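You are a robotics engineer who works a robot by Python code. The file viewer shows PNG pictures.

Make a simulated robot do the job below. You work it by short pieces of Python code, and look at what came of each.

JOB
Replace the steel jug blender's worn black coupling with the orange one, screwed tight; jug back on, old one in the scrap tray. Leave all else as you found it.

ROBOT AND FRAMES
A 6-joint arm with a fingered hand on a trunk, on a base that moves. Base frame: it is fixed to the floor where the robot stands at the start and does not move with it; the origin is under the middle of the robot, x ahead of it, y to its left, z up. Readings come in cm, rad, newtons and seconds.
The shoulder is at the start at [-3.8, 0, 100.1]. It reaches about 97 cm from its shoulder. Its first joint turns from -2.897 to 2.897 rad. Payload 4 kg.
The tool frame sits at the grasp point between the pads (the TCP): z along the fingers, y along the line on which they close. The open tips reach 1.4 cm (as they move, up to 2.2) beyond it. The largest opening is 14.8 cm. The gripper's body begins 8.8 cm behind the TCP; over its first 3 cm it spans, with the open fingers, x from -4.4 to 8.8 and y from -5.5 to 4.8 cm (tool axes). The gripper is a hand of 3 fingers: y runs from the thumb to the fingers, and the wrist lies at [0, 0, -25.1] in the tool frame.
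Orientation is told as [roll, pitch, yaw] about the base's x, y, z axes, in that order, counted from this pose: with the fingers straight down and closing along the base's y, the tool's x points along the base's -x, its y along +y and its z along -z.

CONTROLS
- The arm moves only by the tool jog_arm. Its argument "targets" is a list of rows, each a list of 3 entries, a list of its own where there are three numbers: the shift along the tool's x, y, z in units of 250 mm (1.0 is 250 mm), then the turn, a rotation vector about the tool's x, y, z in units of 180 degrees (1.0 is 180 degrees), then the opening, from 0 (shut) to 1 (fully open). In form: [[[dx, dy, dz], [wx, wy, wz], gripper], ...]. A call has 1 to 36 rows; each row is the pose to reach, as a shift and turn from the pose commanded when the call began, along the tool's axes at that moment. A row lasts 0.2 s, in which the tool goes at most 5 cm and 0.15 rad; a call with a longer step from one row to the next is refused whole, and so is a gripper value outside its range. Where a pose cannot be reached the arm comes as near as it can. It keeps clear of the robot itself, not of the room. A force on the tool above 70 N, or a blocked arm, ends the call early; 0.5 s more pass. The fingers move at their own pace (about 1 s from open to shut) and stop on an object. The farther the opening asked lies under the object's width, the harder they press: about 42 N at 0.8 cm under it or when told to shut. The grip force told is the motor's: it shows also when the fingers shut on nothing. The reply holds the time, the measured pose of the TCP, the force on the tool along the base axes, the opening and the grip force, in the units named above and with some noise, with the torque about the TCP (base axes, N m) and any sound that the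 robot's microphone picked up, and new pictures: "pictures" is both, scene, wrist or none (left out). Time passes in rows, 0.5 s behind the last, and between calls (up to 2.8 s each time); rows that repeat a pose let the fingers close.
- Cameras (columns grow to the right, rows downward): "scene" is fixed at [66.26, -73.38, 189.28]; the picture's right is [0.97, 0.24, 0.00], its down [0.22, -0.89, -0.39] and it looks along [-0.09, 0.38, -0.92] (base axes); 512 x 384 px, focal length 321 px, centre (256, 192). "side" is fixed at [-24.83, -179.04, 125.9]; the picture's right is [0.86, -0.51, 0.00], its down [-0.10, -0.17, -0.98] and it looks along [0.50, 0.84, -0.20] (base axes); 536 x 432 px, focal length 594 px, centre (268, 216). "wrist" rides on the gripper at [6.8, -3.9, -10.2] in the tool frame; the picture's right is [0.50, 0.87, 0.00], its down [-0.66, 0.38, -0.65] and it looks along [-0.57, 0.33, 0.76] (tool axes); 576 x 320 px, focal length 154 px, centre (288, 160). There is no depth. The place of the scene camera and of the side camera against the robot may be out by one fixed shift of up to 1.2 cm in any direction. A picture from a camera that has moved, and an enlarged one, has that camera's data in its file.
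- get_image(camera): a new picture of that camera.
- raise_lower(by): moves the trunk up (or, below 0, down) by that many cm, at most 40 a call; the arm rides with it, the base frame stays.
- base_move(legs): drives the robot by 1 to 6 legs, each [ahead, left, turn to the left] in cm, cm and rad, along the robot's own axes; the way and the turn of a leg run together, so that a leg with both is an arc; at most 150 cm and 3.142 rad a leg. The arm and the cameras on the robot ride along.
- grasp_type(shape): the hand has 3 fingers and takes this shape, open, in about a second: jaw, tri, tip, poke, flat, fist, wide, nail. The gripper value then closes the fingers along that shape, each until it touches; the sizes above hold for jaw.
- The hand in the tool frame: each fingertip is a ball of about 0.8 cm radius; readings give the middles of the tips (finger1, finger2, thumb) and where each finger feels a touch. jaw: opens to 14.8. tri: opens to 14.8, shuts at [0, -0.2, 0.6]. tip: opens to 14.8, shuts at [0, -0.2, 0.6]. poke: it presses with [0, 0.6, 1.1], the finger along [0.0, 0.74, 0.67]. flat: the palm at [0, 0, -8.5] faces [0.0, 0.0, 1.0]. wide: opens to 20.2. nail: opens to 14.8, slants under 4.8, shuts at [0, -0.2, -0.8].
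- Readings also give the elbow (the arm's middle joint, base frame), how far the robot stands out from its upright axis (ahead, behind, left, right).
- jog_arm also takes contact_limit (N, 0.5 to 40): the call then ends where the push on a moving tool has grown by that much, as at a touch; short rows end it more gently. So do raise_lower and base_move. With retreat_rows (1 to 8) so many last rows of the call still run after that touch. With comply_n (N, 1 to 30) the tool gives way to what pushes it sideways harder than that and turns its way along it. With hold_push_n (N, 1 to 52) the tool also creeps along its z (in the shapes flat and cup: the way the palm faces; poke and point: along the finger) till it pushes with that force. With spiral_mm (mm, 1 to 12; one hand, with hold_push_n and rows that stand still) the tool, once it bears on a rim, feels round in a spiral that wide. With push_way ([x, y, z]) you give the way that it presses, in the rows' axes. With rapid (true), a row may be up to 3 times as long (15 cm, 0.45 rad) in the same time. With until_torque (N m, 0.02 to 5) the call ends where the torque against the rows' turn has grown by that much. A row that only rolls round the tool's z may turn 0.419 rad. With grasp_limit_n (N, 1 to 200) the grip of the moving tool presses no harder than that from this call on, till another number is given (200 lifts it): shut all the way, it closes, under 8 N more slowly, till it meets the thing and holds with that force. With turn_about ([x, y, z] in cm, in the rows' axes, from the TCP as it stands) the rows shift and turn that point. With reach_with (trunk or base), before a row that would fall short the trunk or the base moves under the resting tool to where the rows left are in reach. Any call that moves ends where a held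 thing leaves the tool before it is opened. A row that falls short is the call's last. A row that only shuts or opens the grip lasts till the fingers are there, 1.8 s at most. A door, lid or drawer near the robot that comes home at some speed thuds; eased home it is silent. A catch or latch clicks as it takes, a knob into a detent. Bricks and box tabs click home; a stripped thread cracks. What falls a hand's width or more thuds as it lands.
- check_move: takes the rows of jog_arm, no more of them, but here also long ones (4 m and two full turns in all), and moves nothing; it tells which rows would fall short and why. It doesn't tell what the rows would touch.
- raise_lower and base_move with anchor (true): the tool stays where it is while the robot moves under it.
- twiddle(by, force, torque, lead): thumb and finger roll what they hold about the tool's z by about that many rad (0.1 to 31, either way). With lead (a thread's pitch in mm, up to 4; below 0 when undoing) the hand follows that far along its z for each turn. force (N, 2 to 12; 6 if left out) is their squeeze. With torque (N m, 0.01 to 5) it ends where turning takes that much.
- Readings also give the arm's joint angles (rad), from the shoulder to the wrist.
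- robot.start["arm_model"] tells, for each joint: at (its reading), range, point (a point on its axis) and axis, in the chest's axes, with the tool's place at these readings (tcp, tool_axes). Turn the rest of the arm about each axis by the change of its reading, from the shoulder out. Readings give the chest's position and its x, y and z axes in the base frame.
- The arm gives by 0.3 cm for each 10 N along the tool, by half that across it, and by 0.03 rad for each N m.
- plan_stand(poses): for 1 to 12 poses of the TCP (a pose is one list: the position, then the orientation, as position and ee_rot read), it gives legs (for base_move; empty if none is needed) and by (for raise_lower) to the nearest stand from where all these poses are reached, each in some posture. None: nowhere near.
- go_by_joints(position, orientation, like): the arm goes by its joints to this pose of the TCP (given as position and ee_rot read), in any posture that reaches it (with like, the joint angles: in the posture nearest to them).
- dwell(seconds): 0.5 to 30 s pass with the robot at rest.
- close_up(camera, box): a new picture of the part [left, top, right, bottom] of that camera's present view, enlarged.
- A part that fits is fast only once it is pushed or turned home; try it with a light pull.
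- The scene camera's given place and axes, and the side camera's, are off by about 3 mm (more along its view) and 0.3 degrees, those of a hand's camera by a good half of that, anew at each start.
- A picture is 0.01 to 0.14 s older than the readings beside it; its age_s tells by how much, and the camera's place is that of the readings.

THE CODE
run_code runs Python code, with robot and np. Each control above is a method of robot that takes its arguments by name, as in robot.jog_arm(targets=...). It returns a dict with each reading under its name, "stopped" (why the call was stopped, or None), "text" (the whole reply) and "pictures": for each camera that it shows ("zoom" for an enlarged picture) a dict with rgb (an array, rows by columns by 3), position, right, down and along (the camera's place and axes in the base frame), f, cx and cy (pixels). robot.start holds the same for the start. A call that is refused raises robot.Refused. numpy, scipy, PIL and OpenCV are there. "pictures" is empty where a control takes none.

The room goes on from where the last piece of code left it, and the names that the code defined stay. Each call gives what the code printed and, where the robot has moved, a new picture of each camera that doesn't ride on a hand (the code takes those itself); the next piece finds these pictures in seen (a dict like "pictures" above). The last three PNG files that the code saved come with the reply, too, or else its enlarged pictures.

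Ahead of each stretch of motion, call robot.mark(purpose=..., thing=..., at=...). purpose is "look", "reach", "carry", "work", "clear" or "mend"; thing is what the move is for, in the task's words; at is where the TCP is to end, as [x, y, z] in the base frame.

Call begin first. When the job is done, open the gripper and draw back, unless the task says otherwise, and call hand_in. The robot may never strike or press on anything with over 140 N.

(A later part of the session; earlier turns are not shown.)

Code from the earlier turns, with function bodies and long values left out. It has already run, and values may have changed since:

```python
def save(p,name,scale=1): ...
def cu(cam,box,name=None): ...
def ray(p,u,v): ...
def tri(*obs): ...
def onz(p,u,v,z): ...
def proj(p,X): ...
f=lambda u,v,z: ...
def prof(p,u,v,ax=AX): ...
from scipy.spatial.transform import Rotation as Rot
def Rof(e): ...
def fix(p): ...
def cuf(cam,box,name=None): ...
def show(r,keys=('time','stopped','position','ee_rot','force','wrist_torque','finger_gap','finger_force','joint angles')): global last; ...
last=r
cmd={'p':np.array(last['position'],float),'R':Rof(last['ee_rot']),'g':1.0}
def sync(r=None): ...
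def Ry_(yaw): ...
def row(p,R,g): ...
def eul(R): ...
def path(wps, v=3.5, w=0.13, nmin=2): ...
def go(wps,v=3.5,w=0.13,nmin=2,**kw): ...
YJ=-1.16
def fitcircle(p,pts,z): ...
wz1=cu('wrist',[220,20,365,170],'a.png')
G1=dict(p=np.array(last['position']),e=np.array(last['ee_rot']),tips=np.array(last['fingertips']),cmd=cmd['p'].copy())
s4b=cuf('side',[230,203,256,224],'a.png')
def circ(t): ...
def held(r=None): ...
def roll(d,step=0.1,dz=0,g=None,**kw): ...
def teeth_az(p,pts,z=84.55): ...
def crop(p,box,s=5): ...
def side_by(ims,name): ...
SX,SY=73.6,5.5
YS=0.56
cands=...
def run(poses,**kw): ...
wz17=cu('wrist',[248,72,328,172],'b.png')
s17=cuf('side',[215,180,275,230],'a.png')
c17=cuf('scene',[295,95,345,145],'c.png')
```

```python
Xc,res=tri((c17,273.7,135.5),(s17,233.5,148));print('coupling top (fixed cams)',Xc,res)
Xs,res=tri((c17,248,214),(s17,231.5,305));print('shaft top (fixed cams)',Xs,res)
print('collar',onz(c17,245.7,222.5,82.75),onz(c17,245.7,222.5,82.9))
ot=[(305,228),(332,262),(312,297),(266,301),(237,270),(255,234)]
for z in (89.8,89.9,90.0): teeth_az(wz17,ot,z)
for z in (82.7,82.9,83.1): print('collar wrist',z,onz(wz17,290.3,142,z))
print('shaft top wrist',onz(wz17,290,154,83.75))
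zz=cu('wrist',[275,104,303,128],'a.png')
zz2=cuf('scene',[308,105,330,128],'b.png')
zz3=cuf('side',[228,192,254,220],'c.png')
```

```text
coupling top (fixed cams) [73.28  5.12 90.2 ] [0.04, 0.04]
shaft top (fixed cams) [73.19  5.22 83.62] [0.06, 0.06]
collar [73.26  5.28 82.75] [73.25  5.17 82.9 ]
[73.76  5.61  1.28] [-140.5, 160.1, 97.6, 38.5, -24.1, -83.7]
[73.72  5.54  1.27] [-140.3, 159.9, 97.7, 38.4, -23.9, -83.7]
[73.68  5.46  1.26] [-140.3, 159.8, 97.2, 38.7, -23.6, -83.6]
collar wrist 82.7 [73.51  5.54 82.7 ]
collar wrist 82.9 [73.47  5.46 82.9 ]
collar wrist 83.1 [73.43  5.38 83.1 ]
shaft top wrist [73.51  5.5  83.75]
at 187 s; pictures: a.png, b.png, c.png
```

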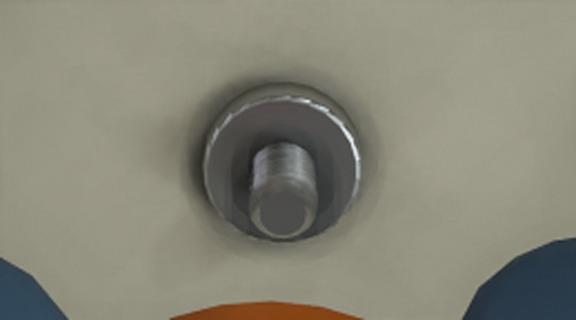

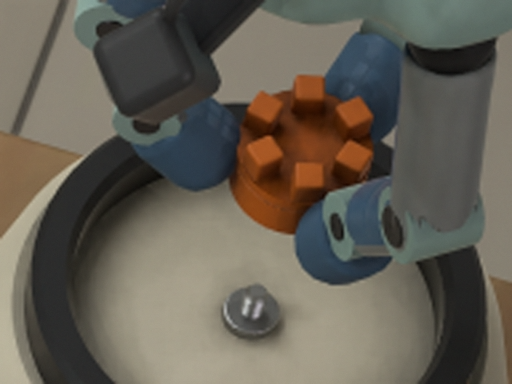

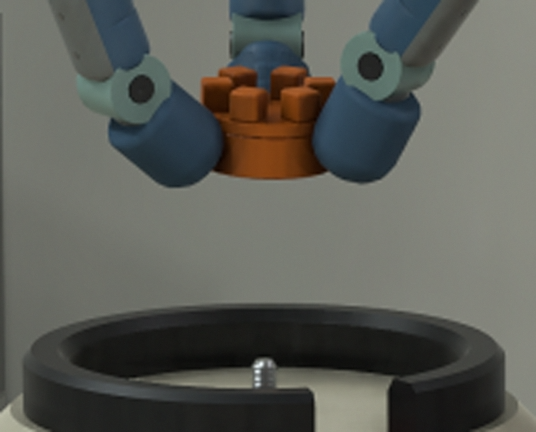

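```python
sync()
r=go([(73.59,5.47,87.5,YS,0),(73.59,5.47,85.45,YS,0)],v=1.2,contact_limit=3)
held()
zz2=cuf('scene',[308,110,330,133],'b.png')
zz3=cuf('side',[228,200,254,222],'c.png')
wz18=cu('wrist',[248,102,328,172],'a.png')
```

```text
time: 188.7 | stopped: None | position: [73.59, 5.49, 85.54] | ee_rot: [-0.002, 0.001, 0.559] | force: [-0.5, 0.1, -0.3] | wrist_torque: [-0.01, 0.02, -0.03] | finger_gap: 2.88 | finger_force: 7.1 | joint angles: [-0.761, 0.255, 0.0, 1.983, -0.195, 0.771, -1.237]
tips centre tool [ 0.07 -0.03  0.55] r 2.12 base [73.54  5.42 84.99] touch [[1.31, 0.91, 0.41], [-1.33, 0.86, 0.36], [-0.16, -1.6, 0.37]]
at 189 s; pictures: scene, side, b.png, c.png, a.png
```

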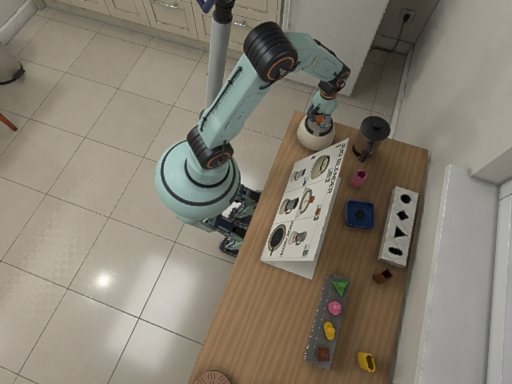

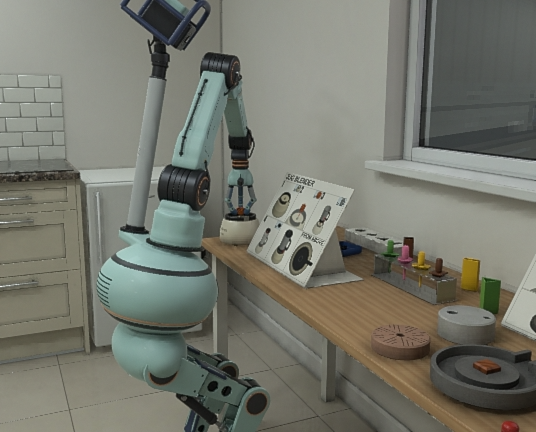

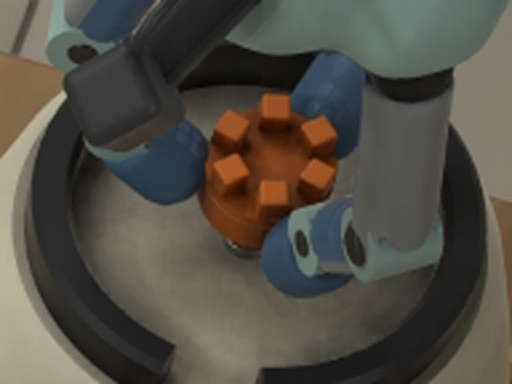

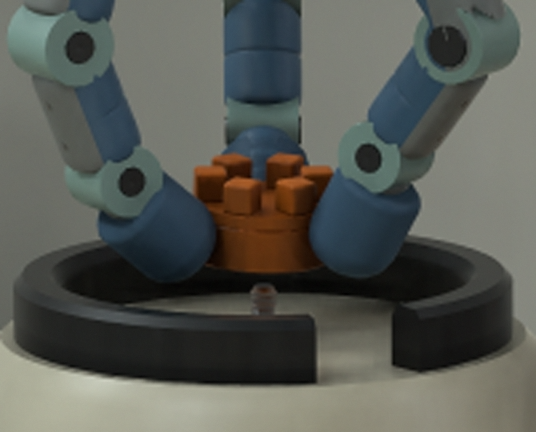

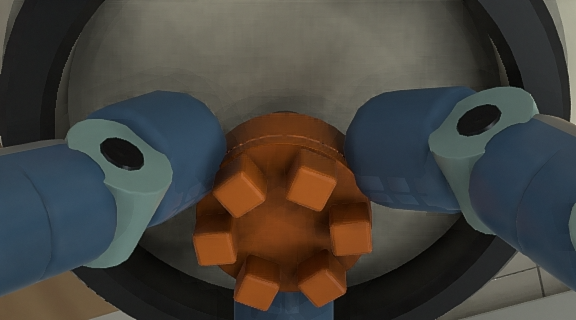

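```python
tp=np.array([(275,105),(318,130),(318,175),(273,194),(230,171),(231,126)]).mean(0)
Xc,res=tri((zz2,*tp),(zz3,263.5,171));print(Xc,res)
if np.linalg.norm(Xc[:2]-[73.22,5.23])<0.16:
    robot.mark(purpose='work',thing='orange coupling',at=[73.59,5.47,84.75])
    r=go([(73.59,5.47,84.35,YS,0)],v=0.2,contact_limit=2.5)
    held()
    zz4=cuf('side',[228,200,254,222],'c.png')
    wz19=cu('wrist',[248,102,328,172],'a.png')
```

```text
[73.18  5.21 86.21] [0.06, 0.06]
time: 190.7 | stopped: stopped in row 7: the force on the tool changed by as much as was asked; the commanded pose now lies on the row's line, as far along as the tool got | position: [73.64, 5.42, 84.53] | ee_rot: [-0.004, 0.002, 0.559] | force: [-0.7, -0.1, -0.5] | wrist_torque: [-0.1, 0.02, 0.0] | finger_gap: 2.88 | finger_force: 7.2 | joint angles: [-0.759, 0.276, 0.0, 1.988, -0.201, 0.749, -1.232]
time: 190.7
position: [73.64, 5.42, 84.53]
ee_rot: [-0.004, 0.002, 0.559]
force: [-0.7, -0.1, -0.5]
wrist_torque: [-0.1, 0.02, 0.0]
finger_gap: 2.88
finger_force: 7.2
shape: tip
fingertips: [[1.81, 1.19, 0.51], [-1.95, 1.05, 0.45], [0.03, -1.96, 0.46]]
touch: [[1.33, 0.91, 0.38], [-1.37, 0.74, 0.29], [-0.12, -1.44, 0.54]]
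joint angles: [-0.759, 0.276, 0.0, 1.988, -0.201, 0.749, -1.232]
elbow: [56.74, -14.21, 132.34]
joints allow a turn about the tool's z of: [4.189, -1.745]
trunk travel left (down, up): [-15.0, 16.7]
robot x, y, heading: [43.45, -23.78, -0.005]
stands out: [35.8, 31.6, 36.4, 26.0]
chest position: [37.0, -23.85, 100.67]
chest axes: [[0.9806, -0.0015, -0.196], [0.0016, 1.0, 0.0], [0.196, -0.0003, 0.9806]]
stopped in row 7: the force on the tool changed by as much as was asked; the commanded pose now lies on the row's line, as far along as the tool got
tips centre tool [-0.03  0.15  0.47] r 2.12 base [73.59  5.57 84.06] touch [[1.33, 0.91, 0.38], [-1.37, 0.74, 0.29], [-0.12, -1.44, 0.54]]
at 191 s; pictures: scene, side, c.png, a.png
```

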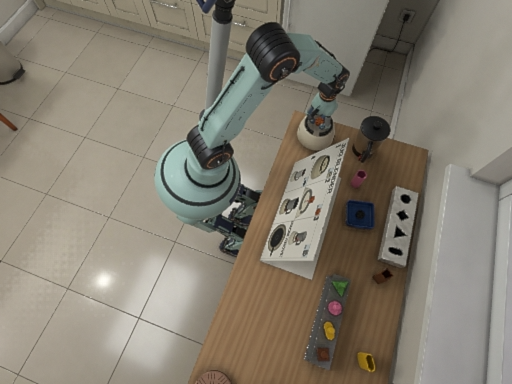

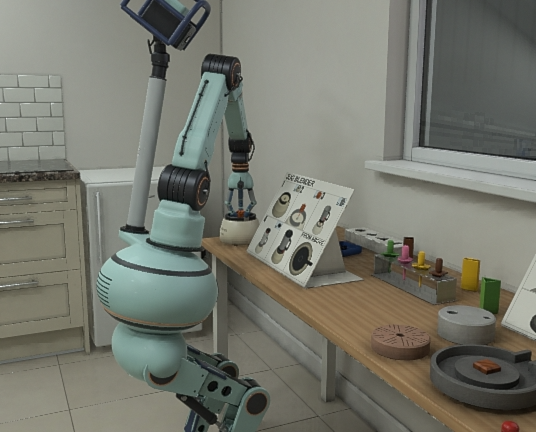

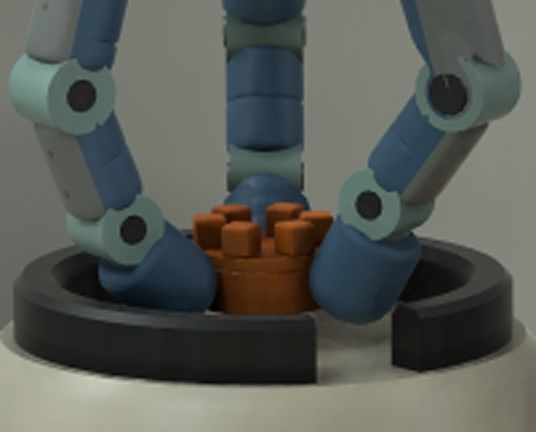

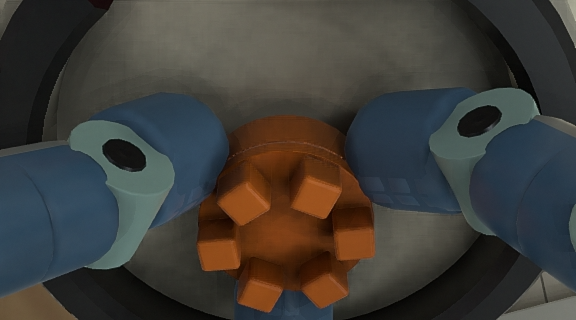

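```python
robot.mark(purpose='work',thing='orange coupling',at=[73.59,5.48,84.4])
n=14;d=-3.9;p0=cmd['p'].copy();Rc=cmd['R'].copy()
fr=np.r_[0.04,0.1,np.linspace(0.175,0.925,10),0.975,1.0]
ps=[(p0,Rot.from_euler('z',d*f_).as_matrix()@Rc,0.0) for f_ in fr]
rows=[[[0,0,0],[0,0,-d*f_/np.pi],0.0] for f_ in fr]
r=robot.jog_arm(targets=rows,hold_push_n=3,until_torque=0.15);show(r);print(r['text']);sync(r);held()
zz5=cuf('side',[228,200,254,222],'c.png')
wz20=cu('wrist',[248,102,328,172],'a.png')
c20=cuf('scene',[295,105,345,155],'b.png')
```

```text
time: 193.9 | stopped: None | position: [73.6, 5.56, 84.28] | ee_rot: [-0.003, -0.002, 2.939] | force: [1.6, 1.1, 1.2] | wrist_torque: [0.03, -0.03, 0.01] | finger_gap: 2.81 | finger_force: 7.3 | joint angles: [-0.756, 0.276, 0.0, 1.991, -0.199, 0.737, 2.665]
time: 193.9
position: [73.6, 5.56, 84.28]
ee_rot: [-0.003, -0.002, 2.939]
force: [1.6, 1.1, 1.2]
wrist_torque: [0.03, -0.03, 0.01]
finger_gap: 2.81
finger_force: 7.3
shape: tip
fingertips: [[1.78, 1.14, 0.47], [-1.88, 0.85, 0.51], [0.04, -2.08, 0.54]]
touch: [[1.17, 0.9, 0.51], [-1.44, 0.73, 0.4], [-0.04, -1.63, 0.53]]
joint angles: [-0.756, 0.276, 0.0, 1.991, -0.199, 0.737, 2.665]
elbow: [56.74, -14.21, 132.34]
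joints allow a turn about the tool's z of: [0.349, -5.585]
trunk travel left (down, up): [-15.0, 16.7]
robot x, y, heading: [43.45, -23.78, -0.005]
stands out: [40.1, 31.6, 36.4, 26.0]
chest position: [37.02, -23.85, 100.67]
chest axes: [[0.9806, -0.0016, -0.1961], [0.0017, 1.0, 0.0001], [0.1961, -0.0004, 0.9806]]
tips centre tool [0.03 0.01 0.51] r 2.09 base [73.63  5.55 83.77] touch [[1.17, 0.9, 0.51], [-1.44, 0.73, 0.4], [-0.04, -1.63, 0.53]]
at 194 s; pictures: scene, side, c.png, a.png, b.png
```

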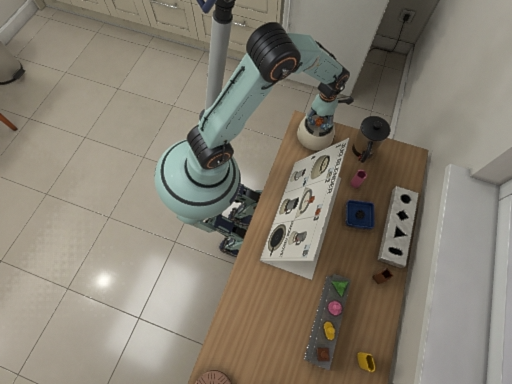

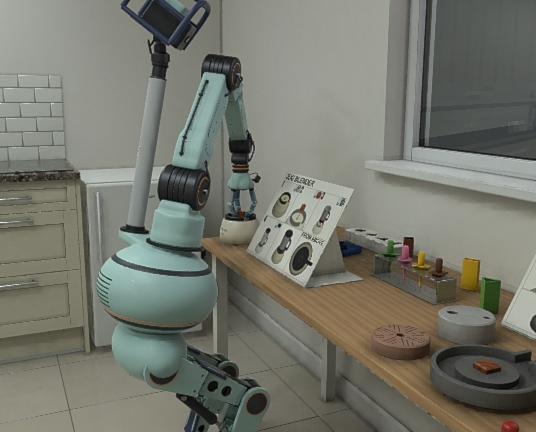

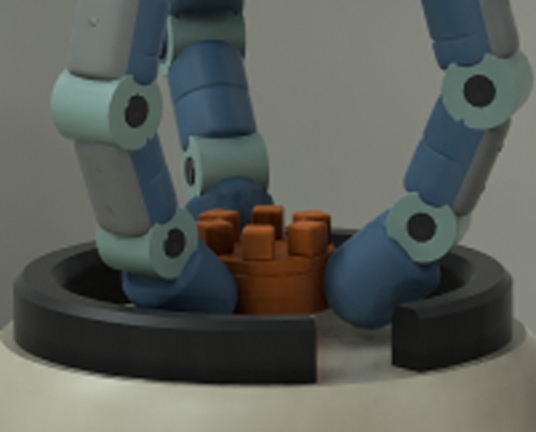

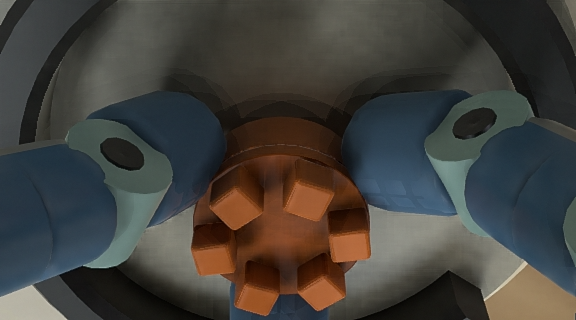

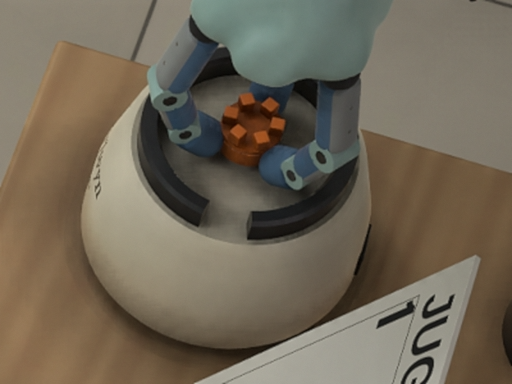

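```python
robot.mark(purpose='work',thing='orange coupling',at=[73.59,5.5,84.15])
r=robot.twiddle(by=25,force=6,torque=0.15,lead=0.4);show(r);print(r['text']);sync(r);held()
zz6=cuf('side',[228,200,254,222],'c.png')
wz21=cu('wrist',[248,102,328,172],'a.png')
c21=cuf('scene',[295,105,345,155],'b.png')
```

```text
time: 262.1 | stopped: None | position: [73.58, 5.38, 83.98] | ee_rot: [-0.001, -0.007, 2.928] | force: [-0.3, 0.6, -0.2] | wrist_torque: [-0.01, 0.02, 0.02] | finger_gap: 3.73 | finger_force: 0.0 | joint angles: [-0.754, 0.283, 0.0, 1.993, -0.194, 0.733, 2.67]
time: 262.1
position: [73.58, 5.38, 83.98]
ee_rot: [-0.001, -0.007, 2.928]
force: [-0.3, 0.6, -0.2]
mean force: [-0.1, 0.01, 0.4]
wrist_torque: [-0.01, 0.02, 0.02]
finger_gap: 3.73
finger_force: 0.0
shape: tip
fingertips: [[2.33, 1.4, 0.5], [-2.16, 1.19, 0.62], [0.05, -2.57, 0.57]]
joint angles: [-0.754, 0.283, 0.0, 1.993, -0.194, 0.733, 2.67]
elbow: [56.98, -14.62, 132.32]
trunk travel left (down, up): [-15.0, 16.7]
robot x, y, heading: [43.45, -23.78, -0.005]
stands out: [40.1, 31.6, 36.4, 26.0]
chest position: [37.0, -23.85, 100.67]
chest axes: [[0.9806, -0.0015, -0.196], [0.0016, 1.0, 0.0], [0.196, -0.0003, 0.9806]]
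fingers rolled: 18.85
strokes: 7
tips centre tool [0.14 0.02 0.56] r 2.59 base [73.71  5.34 83.42] touch None
at 262 s; pictures: scene, side, c.png, a.png, b.png
```

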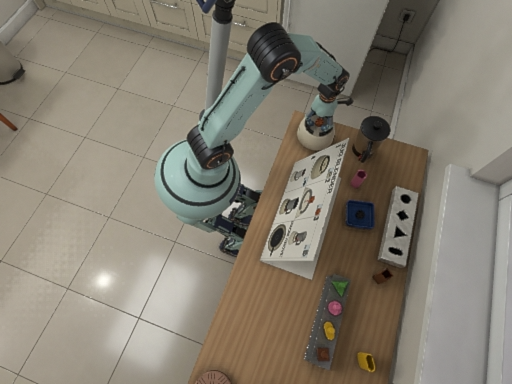

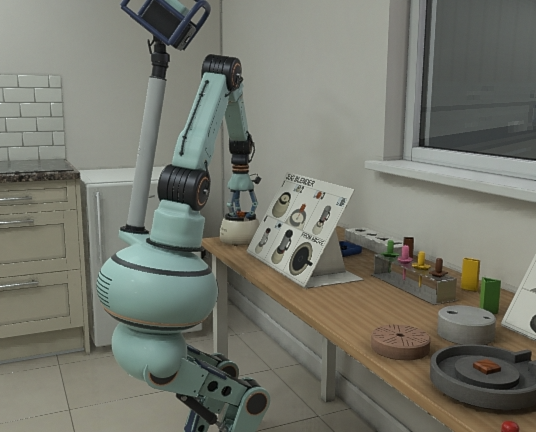

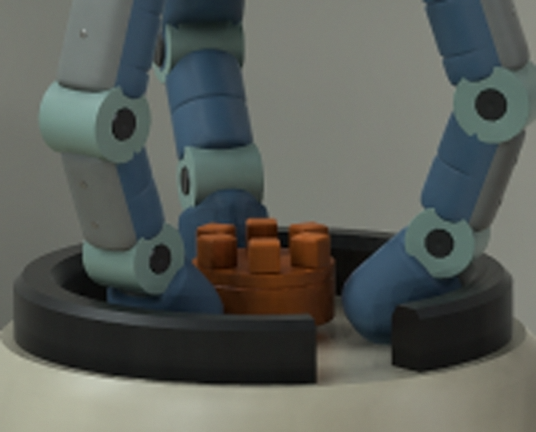

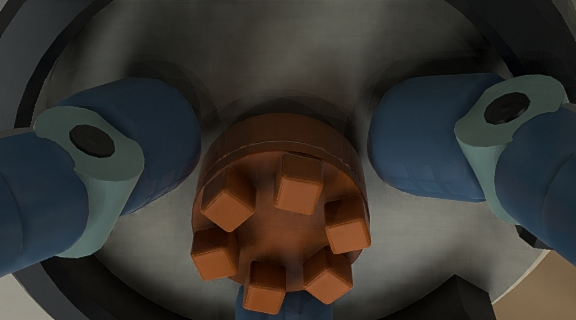

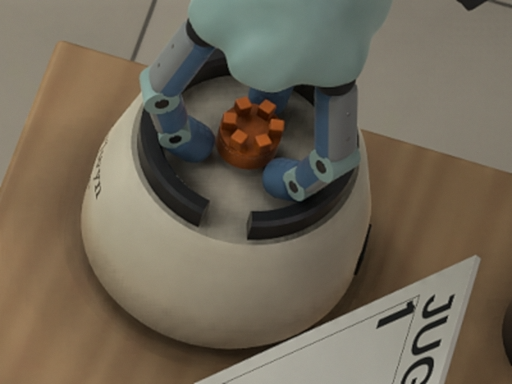

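```python
def front_z(p,u,v,ax,rad=1.6):
    o,d=ray(p,u,v);t=((ax-o[:2])@d[:2])/(d[:2]@d[:2])-rad/np.linalg.norm(d[:2]);return round(float((o+t*d)[2]),3)
side_by([crop(s4b,(190,170,370,320),3),crop(zz6,(180,200,360,350),3)],'a.png')
print(s4b['f'],zz6['f'])
for v in (200,210,220,230,240,250,260): print(v,front_z(s4b,276,v,np.array([73.89,4.32])))
for v in (230,240,270,280,290,300): print(v,front_z(zz6,264,v,np.array([73.22,5.23])))
```

```text
9495.3 9495.3
200 85.051
210 84.826
220 84.601
230 84.376
240 84.151
250 83.926
260 83.7
230 85.19
240 84.965
270 84.288
280 84.063
290 83.837
300 83.611
at 262 s; pictures: a.png
```

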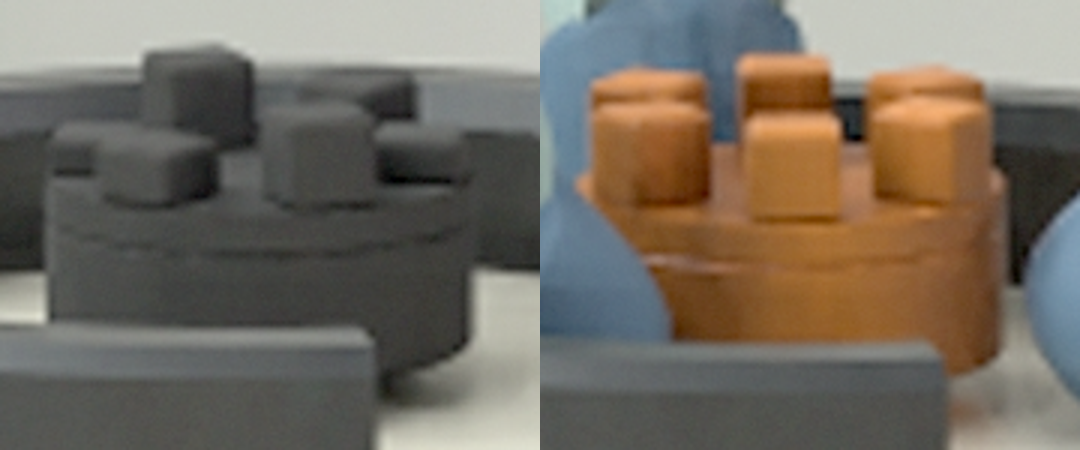

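```python
sync();cmd['g']=0.26
robot.mark(purpose='work',thing='orange coupling',at=[73.6,5.5,84.1])
p1=np.array([73.6,5.5,84.12]);y0=2.928
ps=[(p1,Ry_(y0+0.1),0.29)]
ys=y0+0.1+np.cumsum([0.25]+[0.4]*8+[0.25,0.12])
ps+=[(p1,Ry_(y_),0.29) for y_ in ys]
# split so that no row's turn from the call's start wraps past 180 degrees
rows=[]
for p_,R_,g_ in ps:
    rw=row(p_,R_,g_);rows.append(rw)
for rw,y_ in zip(rows,[y0+0.1]+list(ys)):
    rw[1]=[0,0,-(y_-y0)/np.pi]
rows+=[[rows[-1][0],rows[-1][1],0.0]]*2
r=robot.jog_arm(targets=rows,grasp_limit_n=10);show(r);print(r['text']);sync(r);cmd['g']=0.0;held()
wz22=cu('wrist',[248,102,328,172],'a.png')
```

```text
time: 266.3 | stopped: None | position: [73.63, 5.51, 84.02] | ee_rot: [-0.001, 0.004, 0.566] | force: [0.2, -0.9, 0.2] | wrist_torque: [0.0, 0.02, 0.0] | finger_gap: 2.72 | finger_force: 6.9 | joint angles: [-0.757, 0.284, 0.0, 1.986, -0.199, 0.74, -1.241]
time: 266.3
position: [73.63, 5.51, 84.02]
ee_rot: [-0.001, 0.004, 0.566]
force: [0.2, -0.9, 0.2]
mean force: [-0.05, 0.17, 0.42]
wrist_torque: [0.0, 0.02, 0.0]
finger_gap: 2.72
finger_force: 6.9
shape: tip
fingertips: [[1.85, 1.09, 0.63], [-1.65, 0.98, 0.6], [-0.03, -2.1, 0.59]]
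touch: [[1.4, 0.76, 0.57], [-1.28, 0.73, 0.35], [-0.05, -1.46, 0.52]]
joint angles: [-0.757, 0.284, 0.0, 1.986, -0.199, 0.74, -1.241]
elbow: [56.88, -14.4, 132.29]
joints allow a turn about the tool's z of: [4.189, -1.745]
trunk travel left (down, up): [-15.0, 16.7]
robot x, y, heading: [43.45, -23.78, -0.005]
stands out: [35.8, 31.6, 36.4, 26.0]
chest position: [37.01, -23.85, 100.67]
chest axes: [[0.9806, -0.0015, -0.1961], [0.0016, 1.0, 0.0], [0.1961, -0.0003, 0.9806]]
tips centre tool [ 0.13 -0.05  0.61] r 2.06 base [73.54  5.4  83.41] touch [[1.4, 0.76, 0.57], [-1.28, 0.73, 0.35], [-0.05, -1.46, 0.52]]
at 266 s; pictures: scene, side, a.png
```

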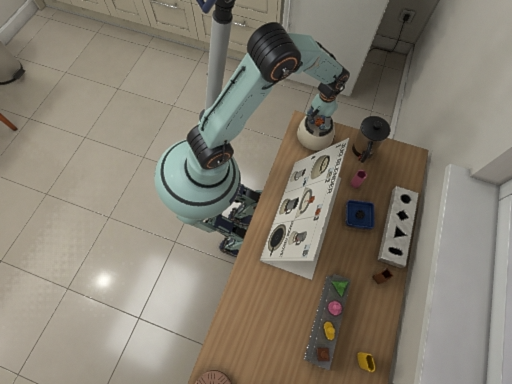

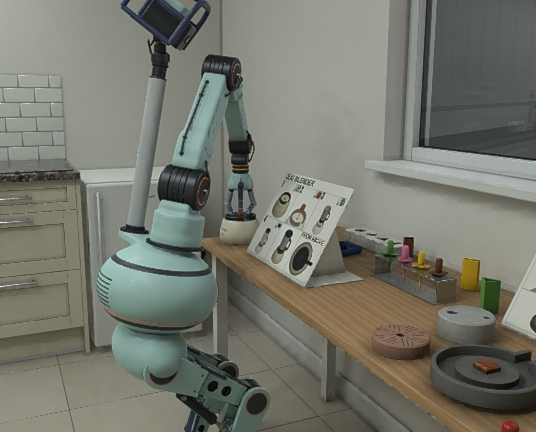

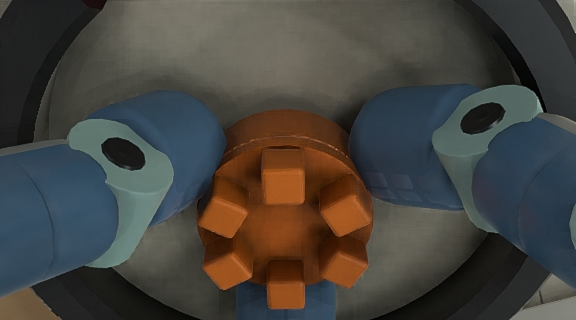

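```python
def rollz(d,step=0.1,**kw):
    n=int(np.ceil(abs(d)/step))
    r=robot.jog_arm(targets=[[[0,0,0],[0,0,d*(i+1)/n/np.pi],cmd['g']] for i in range(n)],**kw)
    show(r);print(r.get('sound'),r['fingertips'],r.get('touch'));sync(r);return r
r=rollz(2.4,0.1,until_torque=0.12)
print(r['text'])
wz23=cu('wrist',[248,102,328,172],'a.png')
zz7=cuf('side',[228,200,254,222],'c.png')
```

```text
time: 271.9 | stopped: stopped in row 24: the torque grew by the amount asked; the commanded pose is now the measured one | position: [73.62, 5.52, 83.92] | ee_rot: [-0.003, -0.001, -1.831] | force: [1.6, -0.9, 0.1] | wrist_torque: [0.0, -0.04, 0.16] | finger_gap: 2.8 | finger_force: 10.2 | joint angles: [-0.756, 0.284, 0.0, 1.99, -0.199, 0.735, 1.154]
None [[1.85, 0.88, 0.47], [-1.59, 1.1, 0.47], [0.02, -2.12, 0.53]] [[1.58, 0.54, 0.52], [-1.32, 0.76, 0.48], [0.03, -1.63, 0.38]]
time: 271.9
position: [73.62, 5.52, 83.92]
ee_rot: [-0.003, -0.001, -1.831]
force: [1.6, -0.9, 0.1]
wrist_torque: [0.0, -0.04, 0.16]
finger_gap: 2.8
finger_force: 10.2
shape: tip
fingertips: [[1.85, 0.88, 0.47], [-1.59, 1.1, 0.47], [0.02, -2.12, 0.53]]
touch: [[1.58, 0.54, 0.52], [-1.32, 0.76, 0.48], [0.03, -1.63, 0.38]]
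joint angles: [-0.756, 0.284, 0.0, 1.99, -0.199, 0.735, 1.154]
elbow: [56.88, -14.4, 132.29]
joints allow a turn about the tool's z of: [1.745, -4.189]
trunk travel left (down, up): [-15.0, 16.7]
robot x, y, heading: [43.45, -23.77, -0.005]
stands out: [35.8, 31.6, 39.8, 26.0]
chest position: [37.02, -23.85, 100.68]
chest axes: [[0.9806, -0.0014, -0.1962], [0.0015, 1.0, 0.0001], [0.1962, -0.0003, 0.9806]]
stopped in row 24: the torque grew by the amount asked; the commanded pose is now the measured one
at 272 s; pictures: scene, side, a.png, c.png
```

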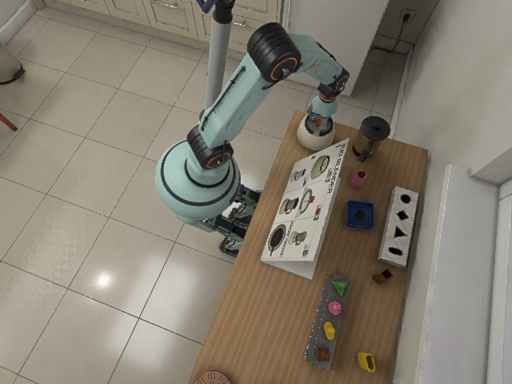

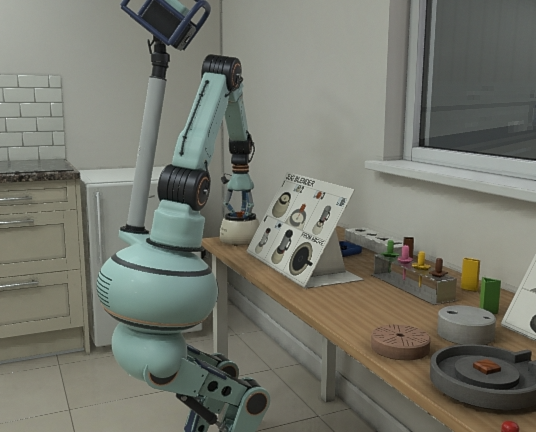

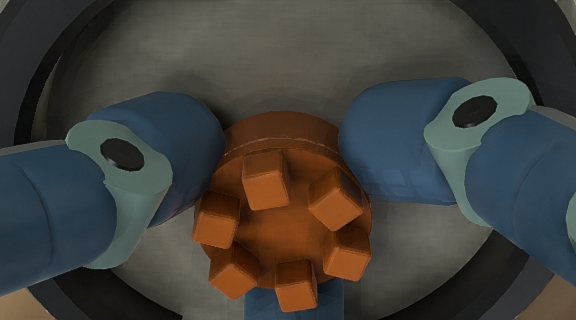

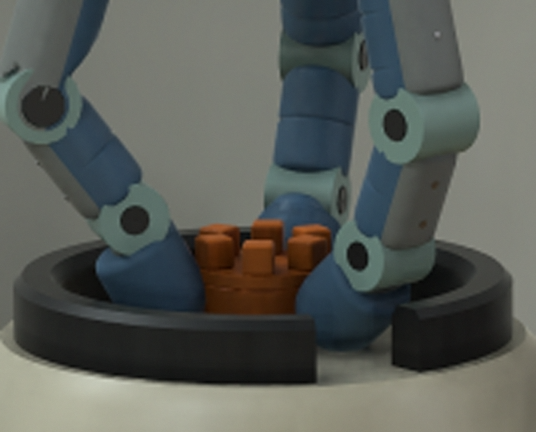

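```python
teeth_az(wz22,[(283,176),(344,210),(346,264),(286,295),(227,266),(224,213)],84.85)
teeth_az(wz23,[(265,180),(335,200),(346,256),(298,293),(233,274),(216,222)],84.85)
r=rollz(0.3,0.04,until_torque=0.12,grasp_limit_n=13)
print(r['text'])
wz24=cu('wrist',[248,102,328,172],'a.png')
zz8=cuf('side',[228,200,254,222],'c.png')
```

```text
[73.64  5.43  1.22] [-116.2, -174.6, 125.5, 62.8, 1.9, -57.5]
[73.47  5.6   1.21] [117.6, 59.0, -3.5, -62.4, -123.3, 176.6]
time: 274.7 | stopped: stopped in row 7: the torque grew by the amount asked; the commanded pose is now the measured one | position: [73.6, 5.5, 83.9] | ee_rot: [0.003, -0.002, -2.046] | force: [2.1, 0.3, 0.2] | wrist_torque: [-0.03, -0.05, 0.28] | finger_gap: 2.75 | finger_force: 13.5 | joint angles: [-0.757, 0.283, 0.0, 1.993, -0.208, 0.733, 1.375]
None [[1.82, 1.02, 0.46], [-1.59, 1.1, 0.47], [0.02, -2.12, 0.53]] [[1.46, 0.67, 0.45], [-1.26, 0.63, 0.48], [0.04, -1.61, 0.36]]
time: 274.7
position: [73.6, 5.5, 83.9]
ee_rot: [0.003, -0.002, -2.046]
force: [2.1, 0.3, 0.2]
wrist_torque: [-0.03, -0.05, 0.28]
finger_gap: 2.75
finger_force: 13.5
shape: tip
fingertips: [[1.82, 1.02, 0.46], [-1.59, 1.1, 0.47], [0.02, -2.12, 0.53]]
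touch: [[1.46, 0.67, 0.45], [-1.26, 0.63, 0.48], [0.04, -1.61, 0.36]]
joint angles: [-0.757, 0.283, 0.0, 1.993, -0.208, 0.733, 1.375]
elbow: [56.88, -14.4, 132.29]
joints allow a turn about the tool's z of: [1.571, -4.363]
trunk travel left (down, up): [-15.0, 16.7]
robot x, y, heading: [43.45, -23.78, -0.005]
stands out: [35.7, 31.6, 40.3, 26.0]
chest position: [37.02, -23.85, 100.67]
chest axes: [[0.9806, -0.0015, -0.1962], [0.0015, 1.0, 0.0], [0.1962, -0.0003, 0.9806]]
stopped in row 7: the torque grew by the amount asked; the commanded pose is now the measured one
at 275 s; pictures: scene, side, a.png, c.png
```

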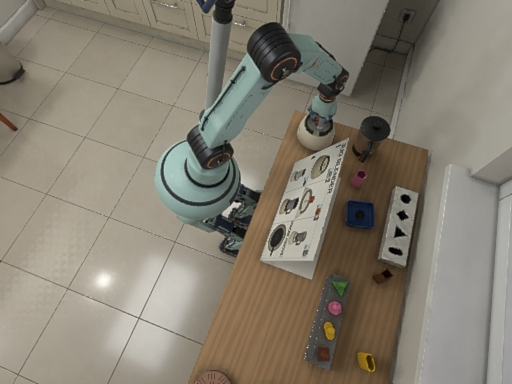

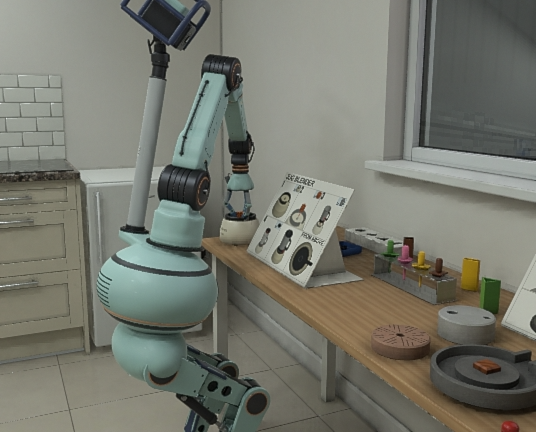

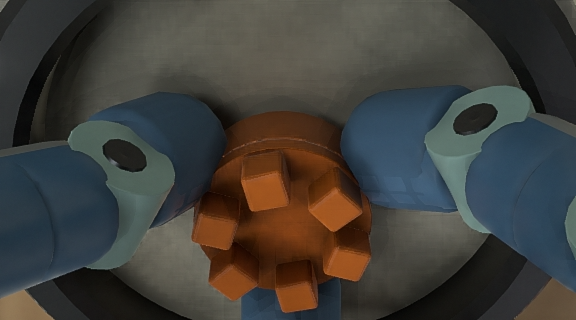

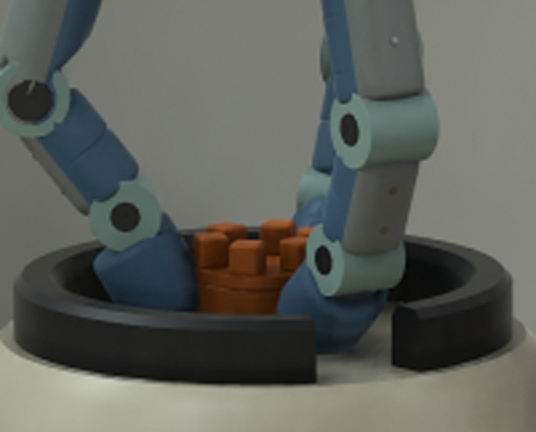

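```python
r=rollz(0.18,0.03,until_torque=0.08,grasp_limit_n=14)
print(r['text'])
wz25=cu('wrist',[248,102,328,172],'a.png')
zz9=cuf('side',[228,200,254,222],'c.png')
```

```text
time: 277.5 | stopped: stopped in row 6: the torque grew by the amount asked; the commanded pose is now the measured one | position: [73.61, 5.51, 83.85] | ee_rot: [0.0, -0.004, -2.2] | force: [0.8, -0.8, -0.9] | wrist_torque: [-0.01, 0.05, 0.27] | finger_gap: 2.8 | finger_force: 14.0 | joint angles: [-0.756, 0.284, 0.0, 1.991, -0.201, 0.735, 1.522]
None [[1.68, 1.02, 0.47], [-1.59, 1.1, 0.47], [0.02, -2.12, 0.53]] [[1.29, 0.79, 0.41], [-1.28, 0.67, 0.51], [-0.01, -1.64, 0.52]]
time: 277.5
position: [73.61, 5.51, 83.85]
ee_rot: [0.0, -0.004, -2.2]
force: [0.8, -0.8, -0.9]
wrist_torque: [-0.01, 0.05, 0.27]
finger_gap: 2.8
finger_force: 14.0
shape: tip
fingertips: [[1.68, 1.02, 0.47], [-1.59, 1.1, 0.47], [0.02, -2.12, 0.53]]
touch: [[1.29, 0.79, 0.41], [-1.28, 0.67, 0.51], [-0.01, -1.64, 0.52]]
joint angles: [-0.756, 0.284, 0.0, 1.991, -0.201, 0.735, 1.522]
elbow: [56.71, -14.11, 132.3]
joints allow a turn about the tool's z of: [1.396, -4.538]
trunk travel left (down, up): [-15.0, 16.7]
robot x, y, heading: [43.45, -23.78, -0.005]
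stands out: [36.0, 31.6, 40.3, 26.0]
chest position: [37.01, -23.85, 100.67]
chest axes: [[0.9806, -0.0015, -0.1961], [0.0016, 1.0, 0.0], [0.1961, -0.0003, 0.9806]]
stopped in row 6: the torque grew by the amount asked; the commanded pose is now the measured one
at 278 s; pictures: scene, side, a.png, c.png
```

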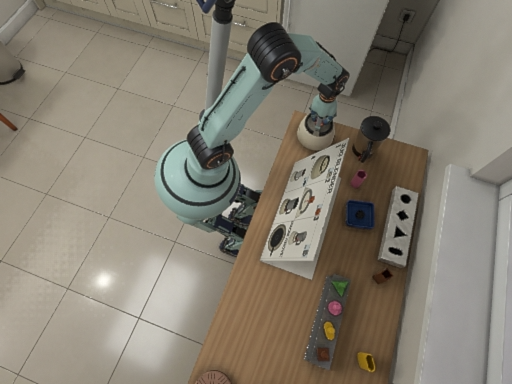

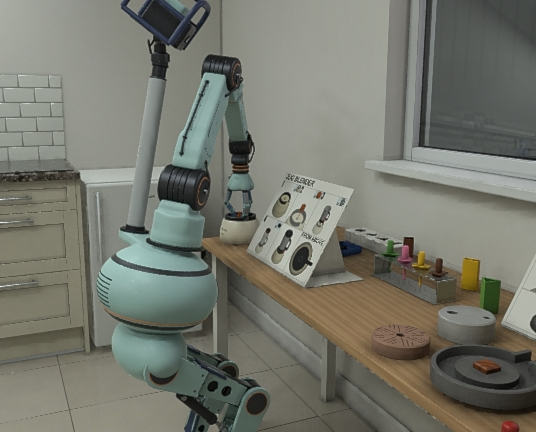

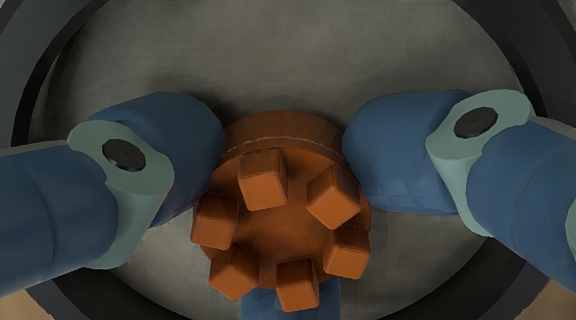

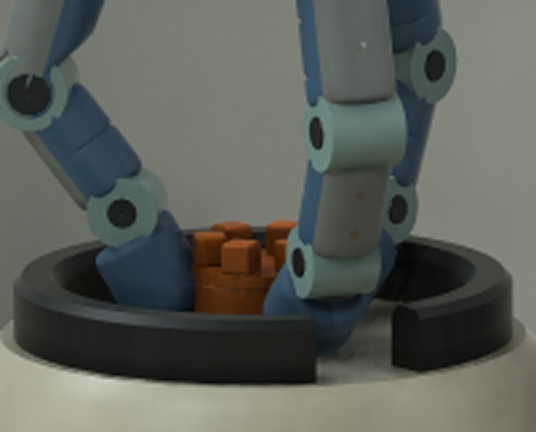

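```python
c,_=circ(G1['tips']);JP=G1['p']+Rof(G1['e'])@c;print('jug axis at release',JP.round(2))
sync();y0=eul(cmd['R'])[2];p0=cmd['p'].copy()
robot.mark(purpose='clear',thing='orange coupling',at=[73.6,5.5,88])
r=run([(p0+[0,0,0.05],cmd['R'],0.25),(p0+[0,0,0.15],cmd['R'],0.29),(p0+[0,0,0.5],cmd['R'],0.3)])
robot.mark(purpose='reach',thing='jug',at=[float(JP[0]),float(JP[1]),85.9])
wps=[(p0[0],p0[1],88,y0+0.05,0.32),(77,5.2,94.5,-1.8,0.55),(86,4.4,97,-1.35,0.88),(JP[0],JP[1],94.5,YJ,0.92)]
print(robot.check_move(targets=[row(*q) for q in path(wps,v=3.5)])['text'])
r=go(wps,v=3.5)
held()
wz26=cu('wrist',[220,20,365,170],'a.png')
c26=cuf('scene',[290,95,400,180],'b.png')
s26=cuf('side',[228,200,254,222],'c.png')
```

```text
jug axis at release [93.87  3.75 85.34]
time: 279.3 | stopped: None | position: [73.61, 5.46, 84.55] | ee_rot: [0.0, -0.003, -2.21] | force: [0.2, -0.5, 1.1] | wrist_torque: [0.04, 0.01, 0.01] | finger_gap: 4.48 | finger_force: 0.1 | joint angles: [-0.757, 0.276, 0.0, 1.988, -0.201, 0.745, 1.532]
every row is in reach
fingertips at the last pose, as now bent (base frame): [[94.2, 6.5, 94.0], [96.3, 1.7, 94.1], [91.1, 2.3, 94.0]]
time: 282.1 | stopped: None | position: [93.99, 3.45, 94.71] | ee_rot: [-0.003, 0.002, -1.166] | force: [-0.1, -0.4, -0.1] | wrist_torque: [-0.04, 0.02, 0.0] | finger_gap: 13.44 | finger_force: 0.1 | joint angles: [-0.51, 0.51, 0.0, 1.197, -0.098, 1.267, 0.124]
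tips centre tool [0.   0.03 0.62] r 7.6 base [94.01  3.46 94.09] touch None
at 282 s; pictures: scene, side, a.png, b.png, c.png
```

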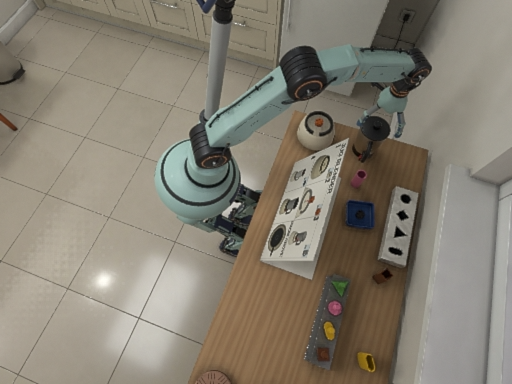

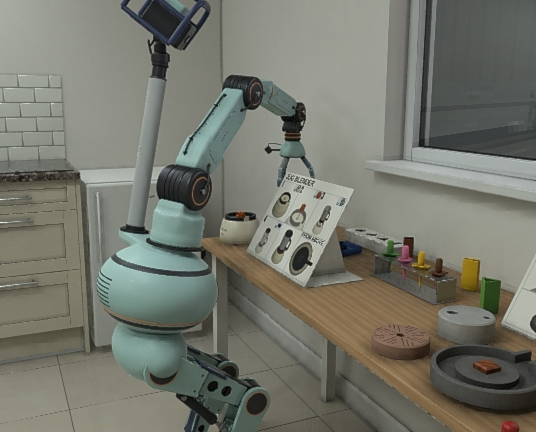

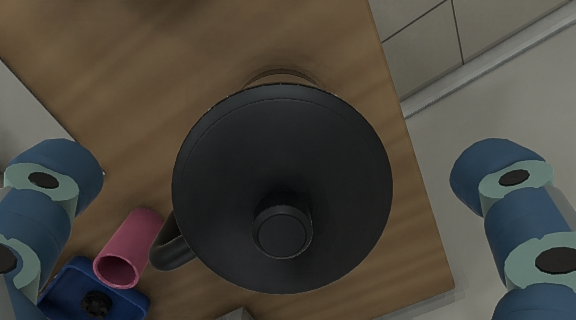

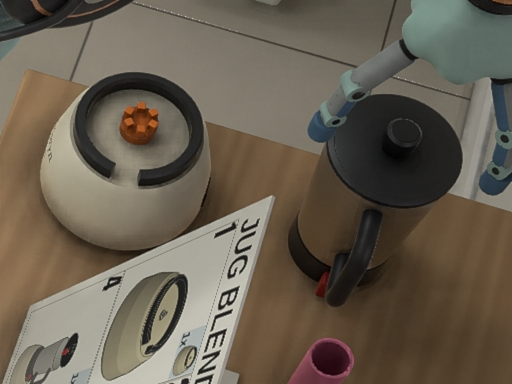

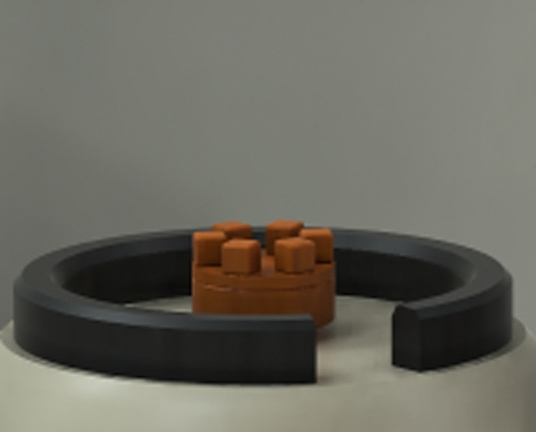

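```python
k0=onz(wz1,284,245,100.15);k1=onz(wz26,282,236,91.7);print(k0,k1)
J2=k1[:2]+(np.array([74.2,4.48])-k0[:2]);print(J2)
J2=(J2+JP[:2])/2
sync()
robot.mark(purpose='reach',thing='jug',at=[float(J2[0]),float(J2[1]),85.95])
ps=path([(J2[0],J2[1],90.5,YJ,0.9),(J2[0],J2[1],85.95,YJ,0.88)],v=2.5)
ps+=[(ps[-1][0],ps[-1][1],0.55)]*2
r=run(ps,grasp_limit_n=30)
held();print(r['fingertips'])
w27=robot.get_image(camera='wrist')['pictures']['wrist'];save(w27,'a.png',2)
c27=cuf('scene',[290,95,400,180],'b.png')
```

```text
[ 74.21   4.36 100.15] [93.96  3.63 91.7 ]
[93.95  3.75]
time: 285.6 | stopped: None | position: [93.84, 3.64, 85.87] | ee_rot: [0.006, 0.002, -1.16] | force: [0.0, 0.9, 0.3] | wrist_torque: [0.09, 0.0, 0.02] | finger_gap: 9.25 | finger_force: 30.5 | joint angles: [-0.501, 0.579, 0.0, 1.335, -0.106, 1.049, 0.133]
tips centre tool [-0.11  0.13  0.61] r 5.49 base [94.01  3.59 85.26] touch [[4.36, 2.47, 0.46], [-4.41, 2.66, 0.54], [-0.09, -4.99, 0.48]]
[[4.79, 2.6, 0.65], [-4.98, 2.67, 0.54], [0.02, -5.36, 0.63]]
at 286 s; pictures: scene, side, a.png, b.png
```

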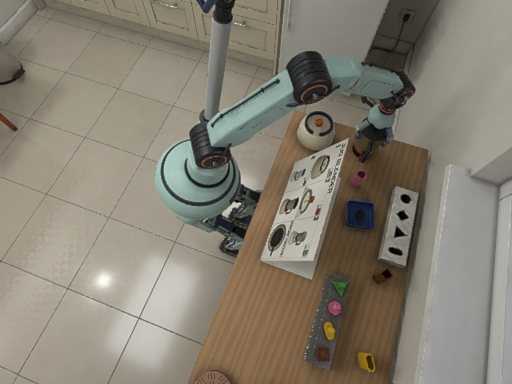

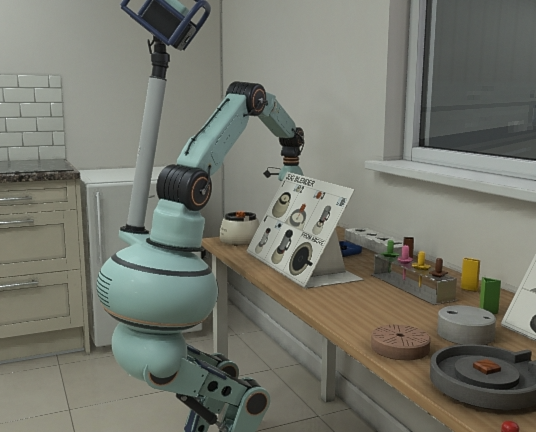

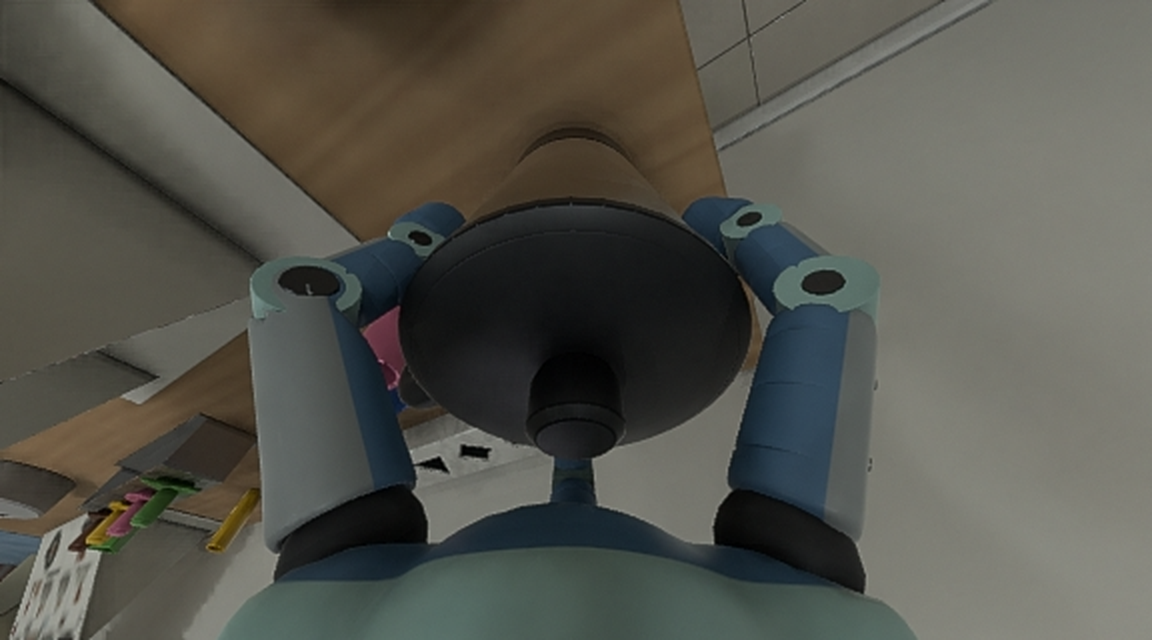

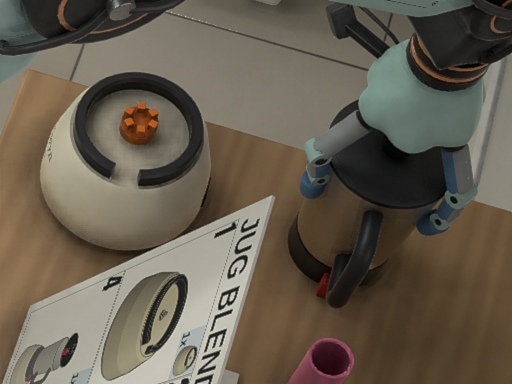

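```python
sync();p0=cmd['p'].copy()
YB=YJ+0.052;BX,BY=73.43,5.55
robot.mark(purpose='carry',thing='jug',at=[BX,BY,94.4])
wps=[(p0[0],p0[1],89,YJ,0.55),(92.3,3.8,95.5,YJ,0.55),(85,4.6,99.8,YJ+0.02,0.55),(76,5.4,99.8,YB,0.55),(BX,BY,97.5,YB,0.55)]
print(robot.check_move(targets=[row(*q) for q in path(wps,v=3)])['text'])
r=go(wps,v=3)
held()
s28=cuf('side',[215,185,270,230],'a.png')
c28=cuf('scene',[295,100,345,150],'b.png')
w28=cu('wrist',[235,20,345,100],'c.png')
```

```text
every row is in reach
fingertips at the last pose, as now bent (base frame): [[73.6, 11.2, 96.9], [78.0, 2.6, 96.9], [68.6, 3.4, 96.9]]
time: 288.7 | stopped: None | position: [73.46, 5.88, 97.5] | ee_rot: [-0.001, -0.004, -1.111] | force: [0.8, 0.5, -5.5] | wrist_torque: [0.1, 0.0, -0.04] | finger_gap: 9.16 | finger_force: 30.0 | joint angles: [-0.812, 0.098, 0.0, 1.82, -0.162, 1.094, 0.415]
tips centre tool [-0.12  0.17  0.59] r 5.48 base [73.67  5.84 96.91] touch [[4.22, 2.47, 0.49], [-4.4, 2.66, 0.49], [-0.12, -4.91, 0.54]]
at 289 s; pictures: scene, side, a.png, b.png, c.png
```

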